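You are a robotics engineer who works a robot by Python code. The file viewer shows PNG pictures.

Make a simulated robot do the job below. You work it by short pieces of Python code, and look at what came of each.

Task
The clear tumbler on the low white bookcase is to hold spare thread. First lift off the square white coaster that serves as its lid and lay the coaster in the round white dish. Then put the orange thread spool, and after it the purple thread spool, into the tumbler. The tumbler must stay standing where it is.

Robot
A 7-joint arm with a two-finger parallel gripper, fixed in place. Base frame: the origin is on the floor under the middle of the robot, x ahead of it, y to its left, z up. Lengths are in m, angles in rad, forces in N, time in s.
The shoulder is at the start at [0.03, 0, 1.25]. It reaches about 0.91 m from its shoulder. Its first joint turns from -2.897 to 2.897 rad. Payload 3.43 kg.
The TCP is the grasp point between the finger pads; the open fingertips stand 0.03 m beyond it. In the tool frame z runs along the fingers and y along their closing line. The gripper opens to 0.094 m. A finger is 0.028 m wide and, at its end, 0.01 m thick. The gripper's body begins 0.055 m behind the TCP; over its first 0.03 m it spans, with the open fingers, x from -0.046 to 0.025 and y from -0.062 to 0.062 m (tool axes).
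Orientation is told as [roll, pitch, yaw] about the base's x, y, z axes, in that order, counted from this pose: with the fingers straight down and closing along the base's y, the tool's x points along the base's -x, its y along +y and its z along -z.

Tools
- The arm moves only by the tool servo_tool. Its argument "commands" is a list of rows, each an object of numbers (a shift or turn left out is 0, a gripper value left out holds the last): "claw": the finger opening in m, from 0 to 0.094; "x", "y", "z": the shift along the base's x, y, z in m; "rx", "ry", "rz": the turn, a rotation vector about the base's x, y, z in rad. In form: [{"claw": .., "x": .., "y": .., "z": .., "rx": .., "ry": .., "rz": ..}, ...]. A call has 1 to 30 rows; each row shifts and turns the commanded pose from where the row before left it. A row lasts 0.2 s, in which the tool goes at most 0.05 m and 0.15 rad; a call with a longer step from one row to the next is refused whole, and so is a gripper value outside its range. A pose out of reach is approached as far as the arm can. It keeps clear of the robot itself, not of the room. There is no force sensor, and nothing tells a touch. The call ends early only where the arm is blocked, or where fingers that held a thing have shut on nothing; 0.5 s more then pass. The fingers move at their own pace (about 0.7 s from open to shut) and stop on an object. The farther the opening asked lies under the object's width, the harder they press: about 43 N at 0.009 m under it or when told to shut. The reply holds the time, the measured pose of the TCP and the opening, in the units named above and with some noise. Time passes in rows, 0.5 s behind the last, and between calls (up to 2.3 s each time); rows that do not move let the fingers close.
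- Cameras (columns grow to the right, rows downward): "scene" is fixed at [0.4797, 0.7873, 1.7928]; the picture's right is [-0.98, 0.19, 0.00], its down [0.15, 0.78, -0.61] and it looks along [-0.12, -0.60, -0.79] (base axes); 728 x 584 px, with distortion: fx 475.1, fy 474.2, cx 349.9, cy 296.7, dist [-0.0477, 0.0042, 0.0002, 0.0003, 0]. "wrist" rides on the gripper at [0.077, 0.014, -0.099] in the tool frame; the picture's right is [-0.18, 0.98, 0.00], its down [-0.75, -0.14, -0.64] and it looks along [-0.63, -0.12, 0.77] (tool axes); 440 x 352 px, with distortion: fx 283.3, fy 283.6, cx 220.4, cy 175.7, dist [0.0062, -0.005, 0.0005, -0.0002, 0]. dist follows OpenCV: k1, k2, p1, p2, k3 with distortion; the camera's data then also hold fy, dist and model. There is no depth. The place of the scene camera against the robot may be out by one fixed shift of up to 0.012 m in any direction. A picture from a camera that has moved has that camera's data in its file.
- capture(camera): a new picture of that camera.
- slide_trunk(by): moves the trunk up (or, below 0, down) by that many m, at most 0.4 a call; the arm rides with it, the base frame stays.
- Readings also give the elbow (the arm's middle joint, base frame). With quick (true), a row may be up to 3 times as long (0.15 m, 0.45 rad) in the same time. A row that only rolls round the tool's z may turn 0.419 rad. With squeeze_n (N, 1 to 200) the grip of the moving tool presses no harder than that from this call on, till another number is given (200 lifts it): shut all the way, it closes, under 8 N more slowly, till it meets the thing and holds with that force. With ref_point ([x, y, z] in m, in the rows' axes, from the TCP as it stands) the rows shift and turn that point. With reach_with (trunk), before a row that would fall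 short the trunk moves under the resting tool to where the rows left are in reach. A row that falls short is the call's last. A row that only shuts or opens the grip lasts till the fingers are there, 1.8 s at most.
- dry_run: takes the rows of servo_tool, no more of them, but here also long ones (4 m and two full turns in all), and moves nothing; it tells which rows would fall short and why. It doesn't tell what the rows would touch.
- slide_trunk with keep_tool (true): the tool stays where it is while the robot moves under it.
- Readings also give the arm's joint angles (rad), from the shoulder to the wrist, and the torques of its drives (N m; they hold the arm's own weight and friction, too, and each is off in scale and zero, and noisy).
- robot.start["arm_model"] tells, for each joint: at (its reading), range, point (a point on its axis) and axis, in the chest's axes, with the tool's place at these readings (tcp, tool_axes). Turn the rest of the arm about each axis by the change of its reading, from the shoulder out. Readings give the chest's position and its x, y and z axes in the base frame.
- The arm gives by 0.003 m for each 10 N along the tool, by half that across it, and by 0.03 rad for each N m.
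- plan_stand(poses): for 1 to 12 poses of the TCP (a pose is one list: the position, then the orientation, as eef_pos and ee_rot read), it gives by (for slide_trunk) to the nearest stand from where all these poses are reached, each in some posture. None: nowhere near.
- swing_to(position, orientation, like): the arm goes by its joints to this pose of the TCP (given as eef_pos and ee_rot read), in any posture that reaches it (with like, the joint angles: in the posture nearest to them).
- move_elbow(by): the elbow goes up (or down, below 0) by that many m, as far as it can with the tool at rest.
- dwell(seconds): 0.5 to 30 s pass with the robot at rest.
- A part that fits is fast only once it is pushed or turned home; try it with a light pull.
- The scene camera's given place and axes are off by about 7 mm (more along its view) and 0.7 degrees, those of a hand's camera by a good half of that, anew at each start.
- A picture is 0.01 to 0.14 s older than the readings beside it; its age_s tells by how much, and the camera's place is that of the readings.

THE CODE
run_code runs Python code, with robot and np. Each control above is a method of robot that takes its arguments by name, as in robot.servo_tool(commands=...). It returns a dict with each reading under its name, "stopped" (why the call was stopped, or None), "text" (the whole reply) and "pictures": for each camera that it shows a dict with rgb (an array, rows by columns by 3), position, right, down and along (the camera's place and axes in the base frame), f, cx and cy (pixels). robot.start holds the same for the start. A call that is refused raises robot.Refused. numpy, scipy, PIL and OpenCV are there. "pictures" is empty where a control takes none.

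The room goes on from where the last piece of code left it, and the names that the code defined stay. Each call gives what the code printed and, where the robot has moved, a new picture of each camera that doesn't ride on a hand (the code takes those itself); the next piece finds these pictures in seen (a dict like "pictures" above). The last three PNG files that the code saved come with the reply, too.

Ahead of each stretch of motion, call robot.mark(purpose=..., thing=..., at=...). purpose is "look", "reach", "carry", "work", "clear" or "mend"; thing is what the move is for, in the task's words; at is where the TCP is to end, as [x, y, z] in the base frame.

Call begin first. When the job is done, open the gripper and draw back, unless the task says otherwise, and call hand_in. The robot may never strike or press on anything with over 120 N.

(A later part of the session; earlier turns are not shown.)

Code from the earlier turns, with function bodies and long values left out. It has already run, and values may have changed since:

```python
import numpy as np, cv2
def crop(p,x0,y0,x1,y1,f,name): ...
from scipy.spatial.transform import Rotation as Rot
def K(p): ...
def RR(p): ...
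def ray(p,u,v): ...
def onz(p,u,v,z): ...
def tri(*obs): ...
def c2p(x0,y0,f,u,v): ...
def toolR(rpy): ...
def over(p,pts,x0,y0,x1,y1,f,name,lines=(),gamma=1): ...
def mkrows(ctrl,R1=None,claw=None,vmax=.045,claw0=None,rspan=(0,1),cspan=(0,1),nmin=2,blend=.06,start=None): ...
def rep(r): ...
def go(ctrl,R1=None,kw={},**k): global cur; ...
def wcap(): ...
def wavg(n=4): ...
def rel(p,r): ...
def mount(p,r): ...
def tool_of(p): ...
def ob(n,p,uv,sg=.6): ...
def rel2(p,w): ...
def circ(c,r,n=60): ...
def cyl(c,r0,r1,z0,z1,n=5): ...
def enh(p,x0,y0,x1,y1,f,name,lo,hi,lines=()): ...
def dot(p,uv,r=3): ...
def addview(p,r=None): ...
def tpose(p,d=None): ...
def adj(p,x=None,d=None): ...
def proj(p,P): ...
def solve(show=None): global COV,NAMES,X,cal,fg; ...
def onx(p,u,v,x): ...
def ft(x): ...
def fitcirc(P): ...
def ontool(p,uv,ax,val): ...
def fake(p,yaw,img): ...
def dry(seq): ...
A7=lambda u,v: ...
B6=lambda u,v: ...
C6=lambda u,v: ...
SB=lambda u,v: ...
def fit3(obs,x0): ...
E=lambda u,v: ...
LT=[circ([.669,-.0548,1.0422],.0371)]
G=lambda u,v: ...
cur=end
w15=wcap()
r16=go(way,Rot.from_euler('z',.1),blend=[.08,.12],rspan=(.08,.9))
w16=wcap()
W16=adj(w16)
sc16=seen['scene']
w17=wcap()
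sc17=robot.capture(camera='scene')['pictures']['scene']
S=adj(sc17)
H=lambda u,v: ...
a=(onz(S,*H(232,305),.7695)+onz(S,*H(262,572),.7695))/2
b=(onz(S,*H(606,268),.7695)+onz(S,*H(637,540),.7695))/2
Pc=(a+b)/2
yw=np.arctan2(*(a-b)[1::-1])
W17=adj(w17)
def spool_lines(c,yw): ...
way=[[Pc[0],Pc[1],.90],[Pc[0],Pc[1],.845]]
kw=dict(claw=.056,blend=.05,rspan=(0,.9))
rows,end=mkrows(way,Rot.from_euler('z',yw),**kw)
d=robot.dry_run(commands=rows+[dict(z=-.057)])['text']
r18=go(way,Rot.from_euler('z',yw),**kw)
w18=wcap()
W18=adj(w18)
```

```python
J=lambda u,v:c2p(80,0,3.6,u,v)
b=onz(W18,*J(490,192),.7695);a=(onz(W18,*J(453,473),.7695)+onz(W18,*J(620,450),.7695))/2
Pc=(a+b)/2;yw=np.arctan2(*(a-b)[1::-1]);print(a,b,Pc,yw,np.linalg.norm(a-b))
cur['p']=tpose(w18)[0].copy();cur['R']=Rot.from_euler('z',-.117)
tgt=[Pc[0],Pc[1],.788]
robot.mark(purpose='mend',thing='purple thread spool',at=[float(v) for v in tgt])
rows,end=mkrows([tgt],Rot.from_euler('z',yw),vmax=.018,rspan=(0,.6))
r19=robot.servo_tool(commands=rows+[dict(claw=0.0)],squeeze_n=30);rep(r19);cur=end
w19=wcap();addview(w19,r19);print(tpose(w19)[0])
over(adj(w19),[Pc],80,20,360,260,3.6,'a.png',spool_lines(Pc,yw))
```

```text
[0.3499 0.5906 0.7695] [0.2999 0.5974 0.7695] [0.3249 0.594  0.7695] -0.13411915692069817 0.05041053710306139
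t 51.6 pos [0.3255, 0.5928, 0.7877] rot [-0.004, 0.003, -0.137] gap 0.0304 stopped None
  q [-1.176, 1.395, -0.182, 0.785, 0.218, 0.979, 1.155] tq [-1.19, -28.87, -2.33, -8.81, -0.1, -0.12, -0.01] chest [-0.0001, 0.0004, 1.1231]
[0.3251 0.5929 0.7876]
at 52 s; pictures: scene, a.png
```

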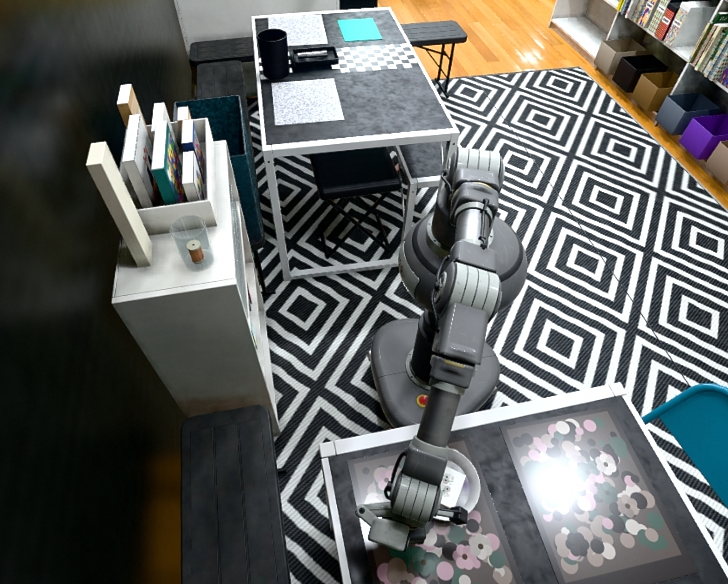

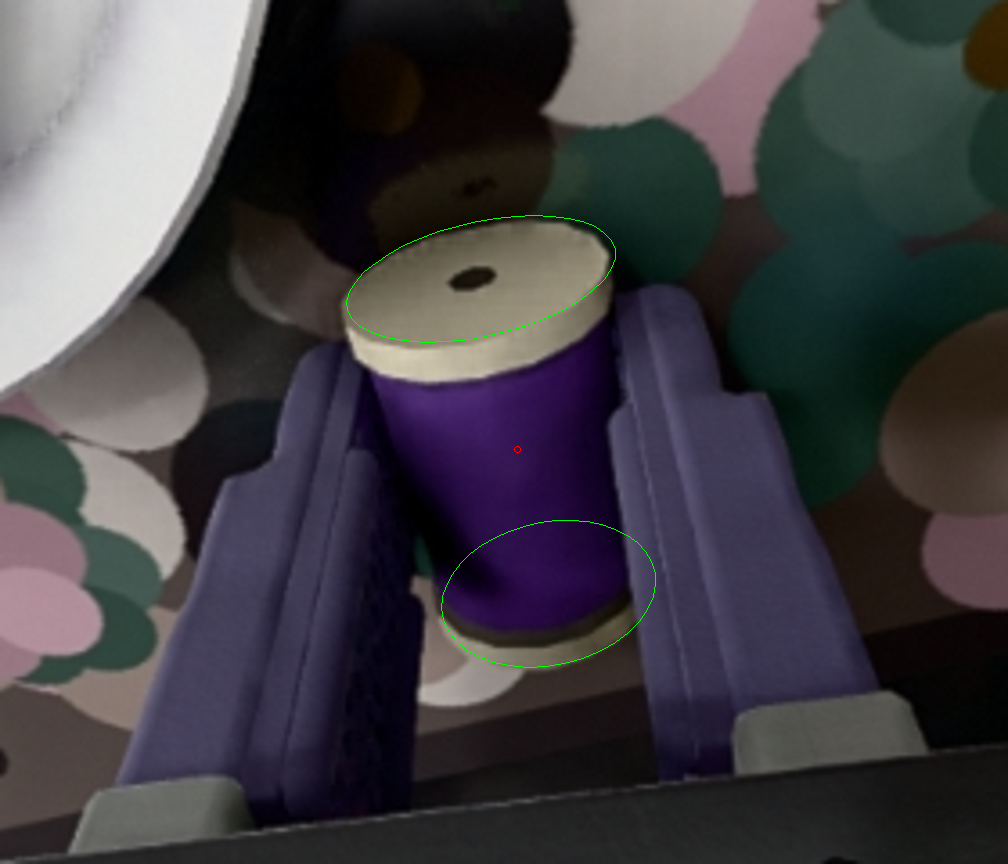

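```python
cur['p']=tpose(w19)[0].copy()
robot.mark(purpose='carry',thing='purple thread spool',at=[.6695,-.0545,1.046])
r20=go([cur['p']+[.002,0,.03]],vmax=.014)
w20=wcap();addview(w20,r20)
g0=G(473,279);print(dot(w19,g0,9),dot(w20,g0,9))
over(adj(w20),[],80,20,360,260,3.6,'a.png')
```

```text
t 53.0 pos [0.3257, 0.5923, 0.8174] rot [-0.004, 0.005, -0.137] gap 0.0304 stopped None
  q [-1.178, 1.33, -0.183, 0.829, 0.213, 1.002, 1.152] tq [-1.51, -29.26, -2.44, -9.45, -0.17, 0.02, 0.06] chest [-0.0001, 0.0004, 1.123]
  rows 4 err [-0.0014 -0.0006 -0.0002] []
[210.7051  96.9697] [210.8196  97.0128]
at 53 s; pictures: scene, a.png
```

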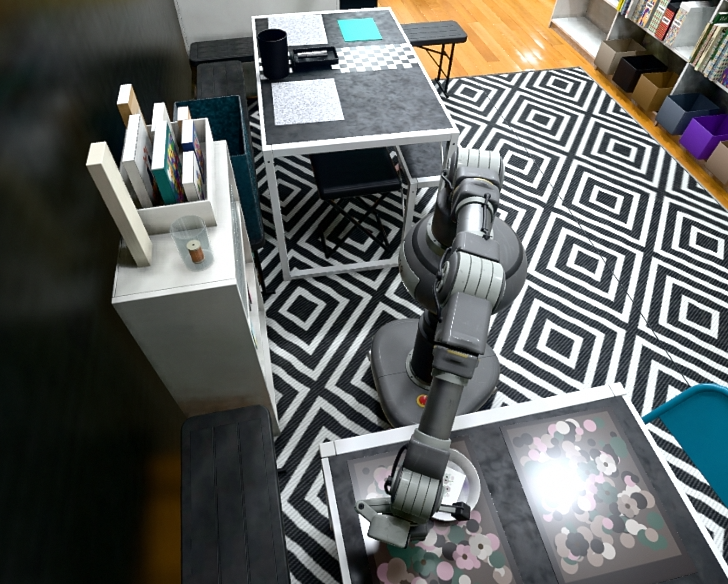

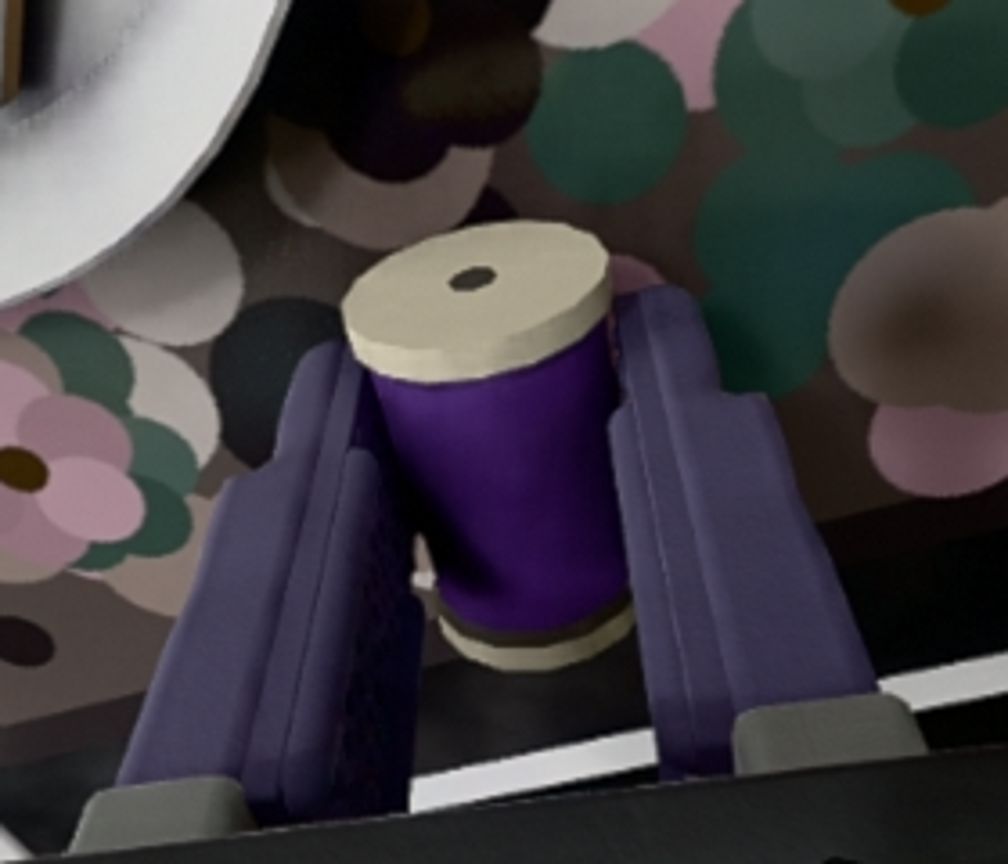

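```python
cur['p']=tpose(w20)[0].copy();cur['R']=Rot.from_euler('xyz',[-.003,.003,-.137])
way=[[.335,.58,.90],[.55,.18,1.135],[.669,-.0545,1.108]];kw=dict(blend=[.06,.12],rspan=(.08,.9),vmax=.038)
rows,end=mkrows(way,Rot.from_euler('z',.1),**kw)
d=robot.dry_run(commands=rows+[dict(z=-.06)])['text'];print(d,len(rows))
assert 'every row' in d
robot.mark(purpose='carry',thing='purple thread spool',at=[.6695,-.0545,1.046])
r21=go(way,Rot.from_euler('z',.1),**kw)
w21=wcap();addview(w21,r21);W21=adj(w21);print(tpose(w21)[0],dot(w21,g0,9))
over(W21,[],100,0,340,220,4.2,'a.png',LT+[circ([.6714,-.0538,.9846],.016)])
```

```text
every row is in reach 26
t 58.6 pos [0.6692, -0.0547, 1.1067] rot [0.008, -0.001, 0.098] gap 0.0304 stopped None
  q [-0.002, 0.887, -0.22, 0.846, 0.18, 1.426, -0.264] tq [-0.94, -26.09, -2.3, -10.1, -0.04, -0.13, -0.05] chest [0.0014, -0.0006, 1.1235]
  rows 26 err [ 0.0002 -0.0002 -0.0013] []
[ 0.6688 -0.0546  1.1072] [210.9182  97.1344]
at 59 s; pictures: scene, a.png
```

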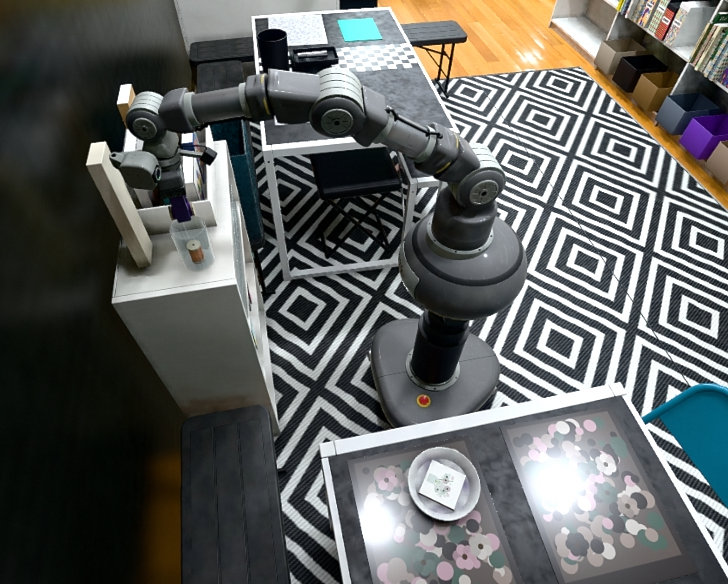

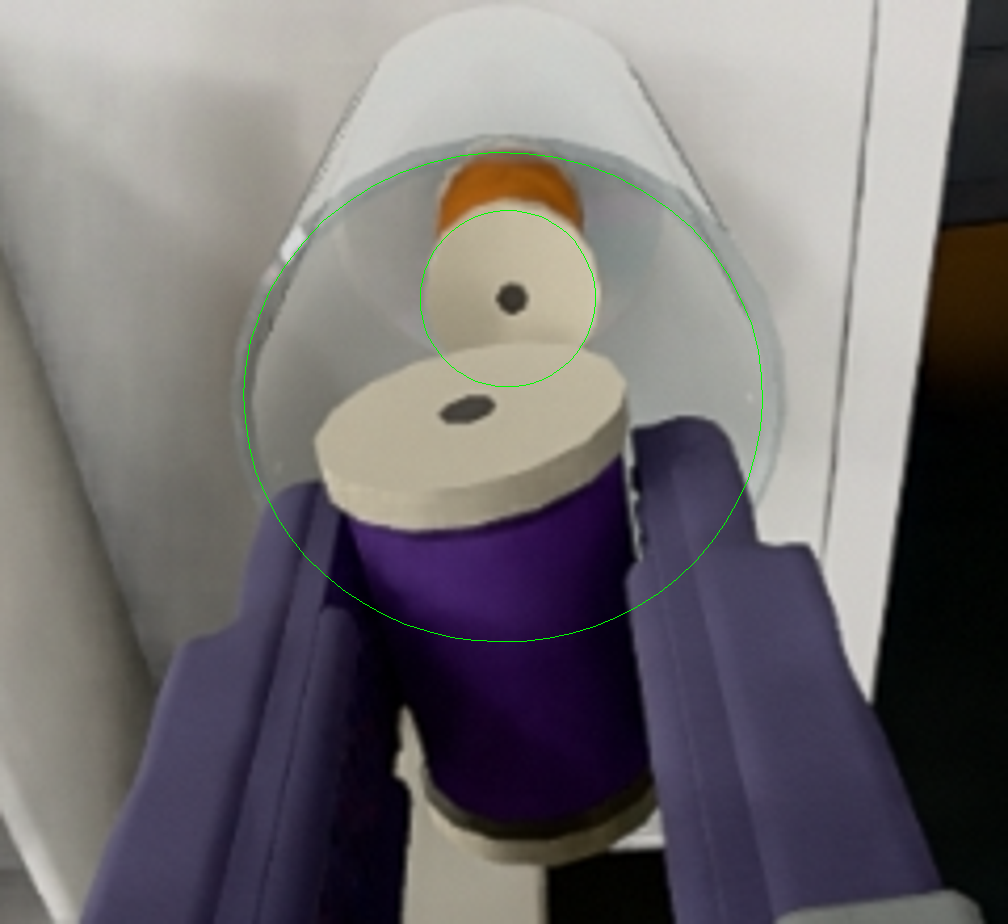

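```python
cur['p']=tpose(w21)[0].copy();cur['R']=Rot.from_euler('xyz',[.007,0,.1])
robot.mark(purpose='carry',thing='purple thread spool',at=[.6688,-.0542,1.046])
r22=go([[.6688,-.0542,1.046]],Rot.from_euler('z',.1),vmax=.018,rspan=(0,.5))
w22=wcap();addview(w22,r22);W22=adj(w22);print(tpose(w22)[0],dot(w22,g0,9))
over(W22,[],80,20,360,260,3.6,'a.png',LT)
```

```text
t 60.3 pos [0.6692, -0.0555, 1.046] rot [-0.003, -0.005, 0.099] gap 0.0304 stopped None
  q [-0.03, 0.913, -0.25, 0.981, 0.204, 1.262, -0.284] tq [-0.95, -26.15, -2.44, -9.96, -0.03, 0.04, 0.06] chest [0.0003, 0.0001, 1.1221]
  rows 6 err [ 0.0004 -0.0013  0.    ] []
[ 0.6689 -0.0555  1.0459] [210.9269  97.1386]
at 60 s; pictures: scene, a.png
```

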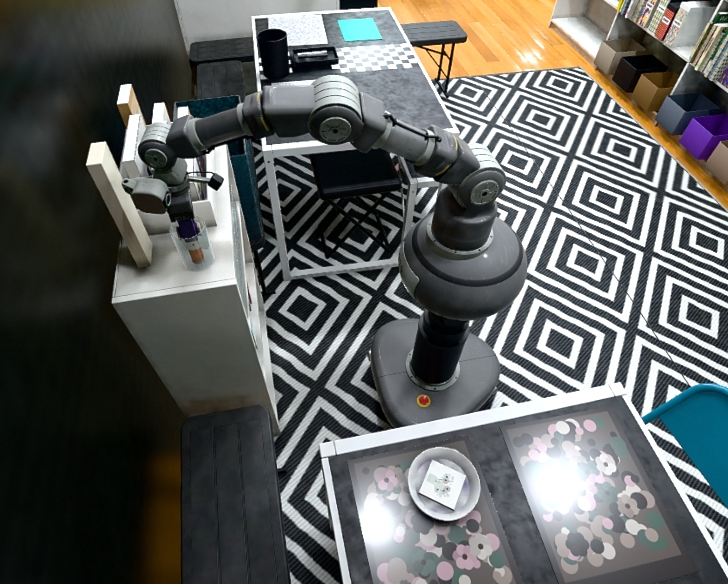

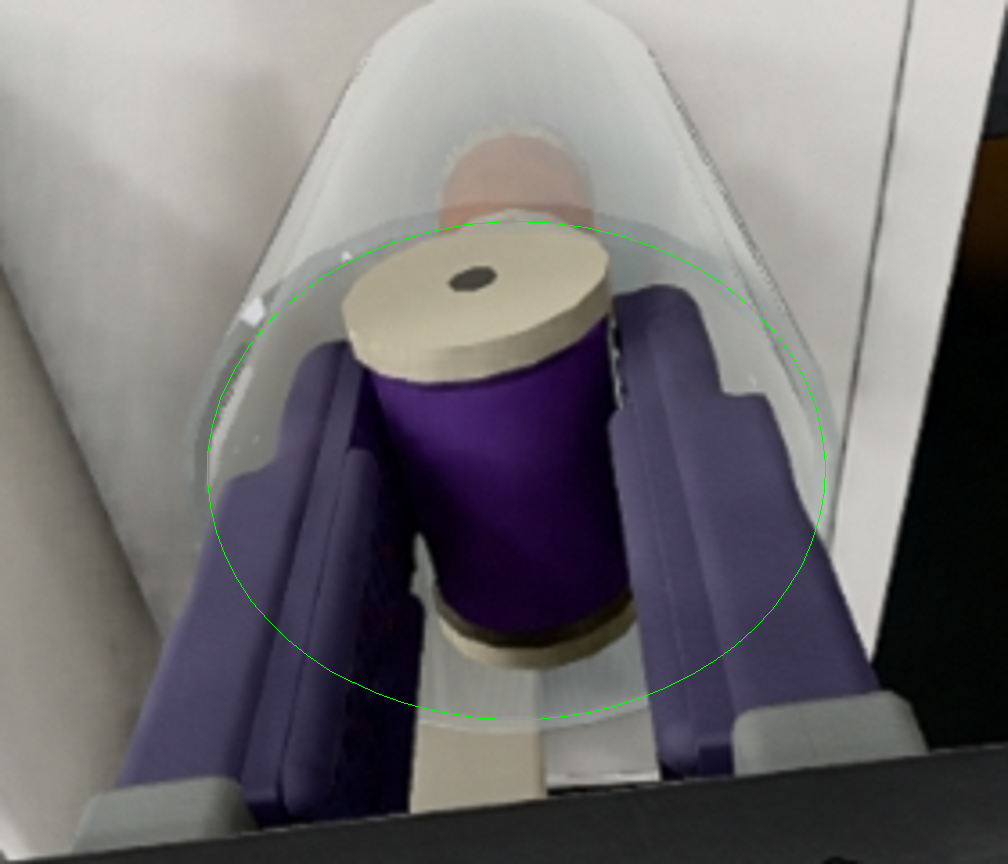

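```python
robot.mark(purpose='clear',thing='purple thread spool',at=[.61,-.04,1.15])
r23=robot.servo_tool(commands=[dict(claw=.036)]);rep(r23)
w23=wcap();addview(w23,r23);W23=adj(w23)
over(W23,[],80,20,360,260,3.6,'a.png',LT)
```

```text
t 61.1 pos [0.6697, -0.0557, 1.0458] rot [-0.003, -0.005, 0.099] gap 0.0357 stopped None
  q [-0.028, 0.916, -0.25, 0.976, 0.204, 1.265, -0.284] tq [-1.54, -26.79, -2.76, -9.61, -0.01, -0.1, -0.04] chest [0.0003, 0.0001, 1.1221]
at 61 s; pictures: scene, a.png
```

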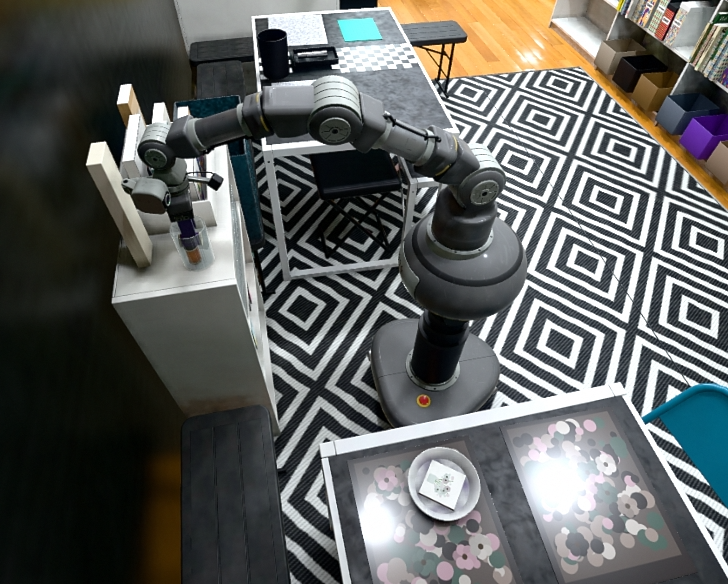

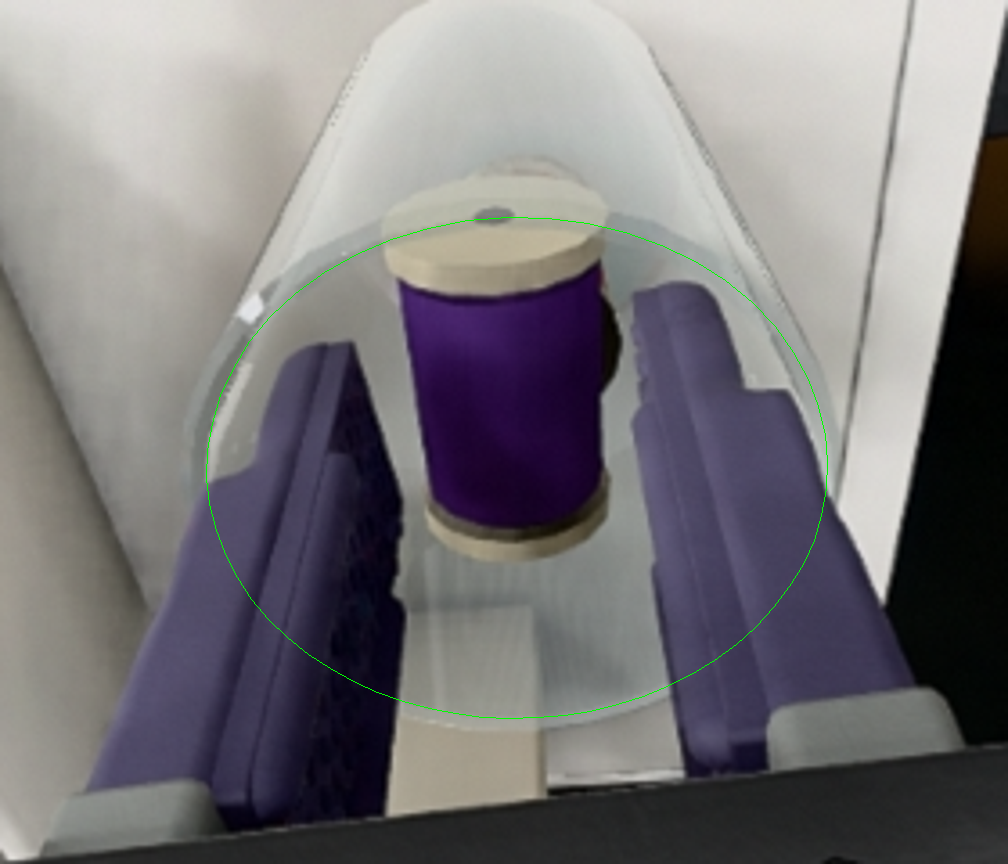

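```python
way=[[cur['p'][0],cur['p'][1],1.135],[.57,-.05,1.18]];kw=dict(blend=.035,claw=.094,cspan=(.5,1),vmax=.035)
robot.mark(purpose='clear',thing='purple thread spool',at=[.57,-.05,1.18])
r24=go(way,**kw)
w24=wcap();addview(w24,r24);W24=adj(w24)
over(W24,[],120,70,320,250,5,'a.png',LT)
scf=robot.capture(camera='scene')['pictures']['scene']
over(adj(scf),[],150,190,240,290,9,'b.png',[circ([.669,-.0548,1.0422],.0398)])
crop(scf,390,430,500,540,8,'c.png')
```

```text
t 63.5 pos [0.5704, -0.0496, 1.1817] rot [-0.001, -0.005, 0.098] gap 0.0938 stopped None
  q [-0.08, 0.506, -0.269, 1.3, 0.133, 1.347, -0.284] tq [-1.16, -19.87, -2.28, -10.08, -0.04, 0.04, 0.03] chest [0.0002, 0.0001, 1.1221]
  rows 9 err [0.0004 0.0004 0.0017] []
at 64 s; pictures: scene, a.png, b.png, c.png
```

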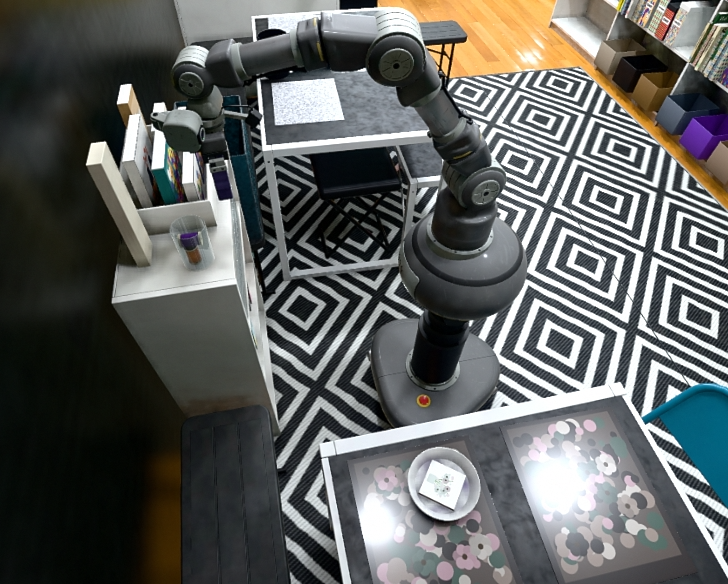

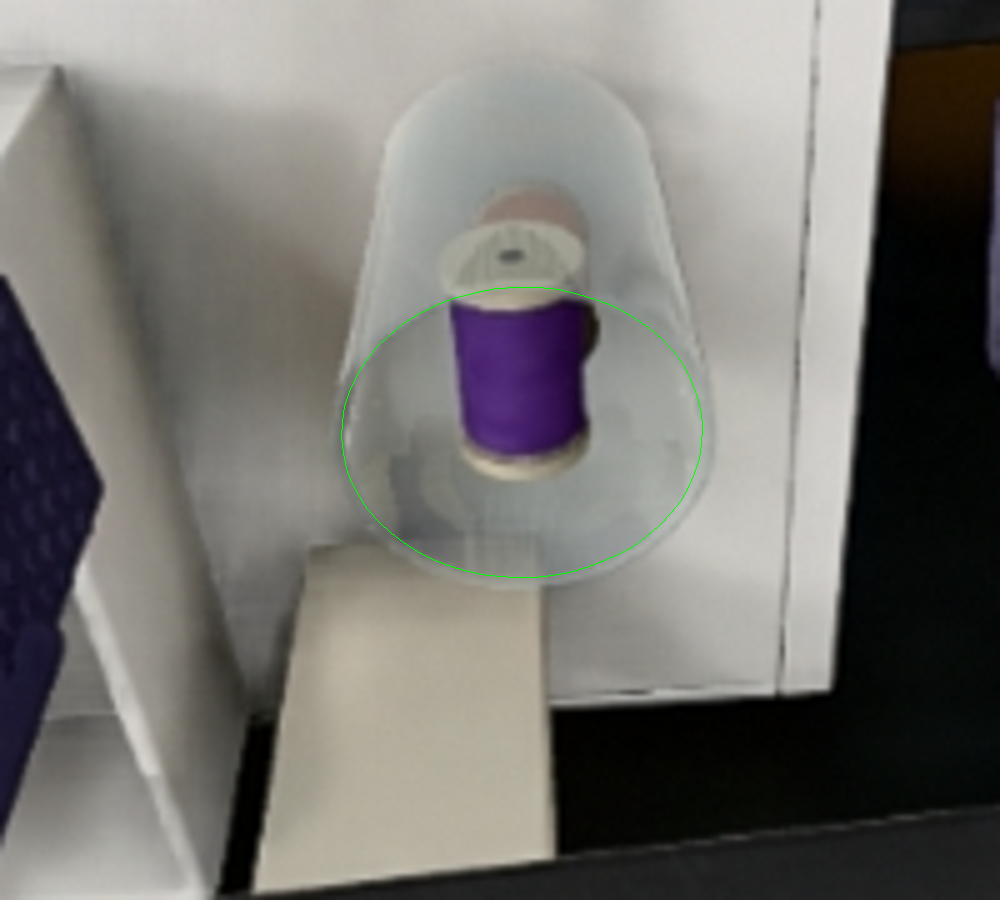

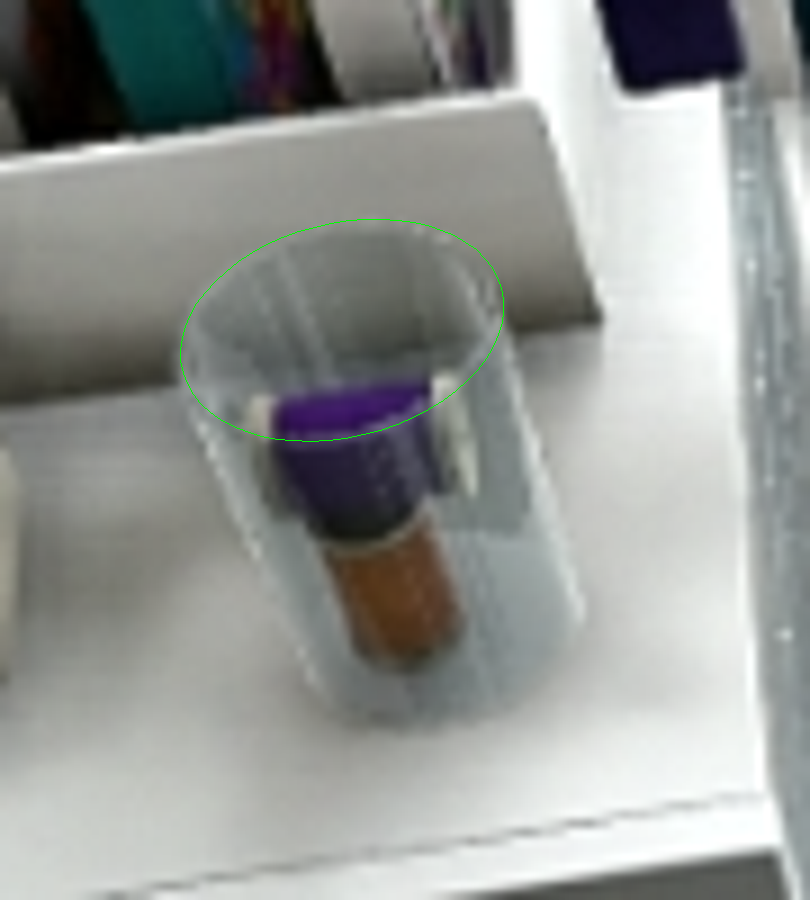

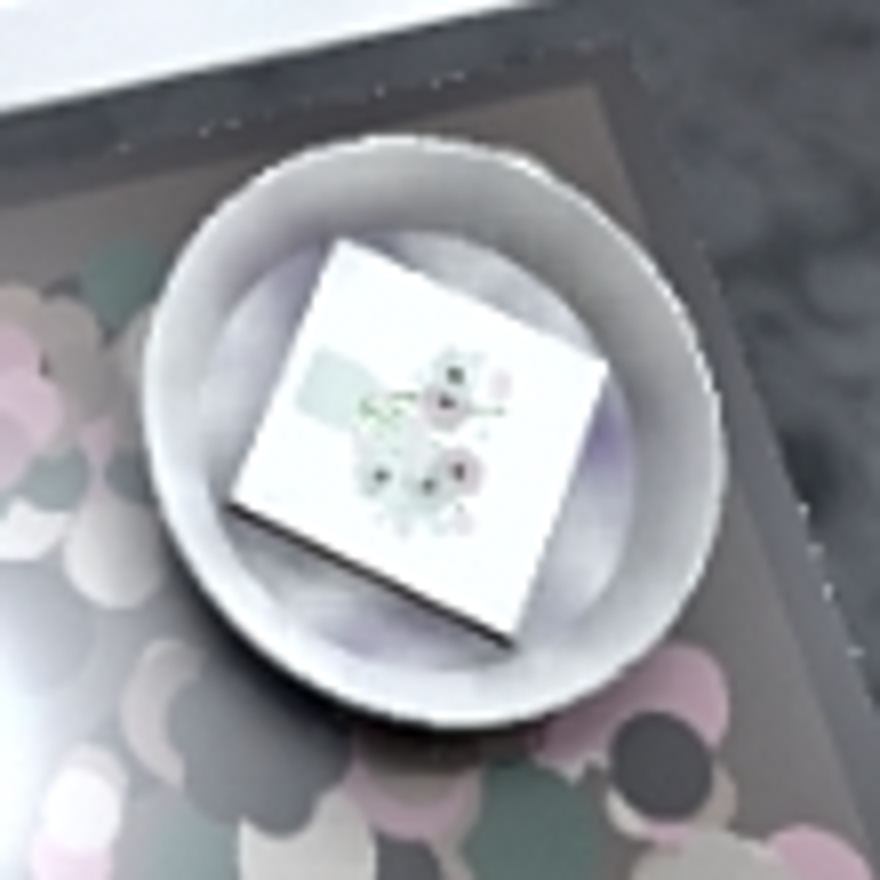

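Request:
hand_in()

```text
Handed in.
```

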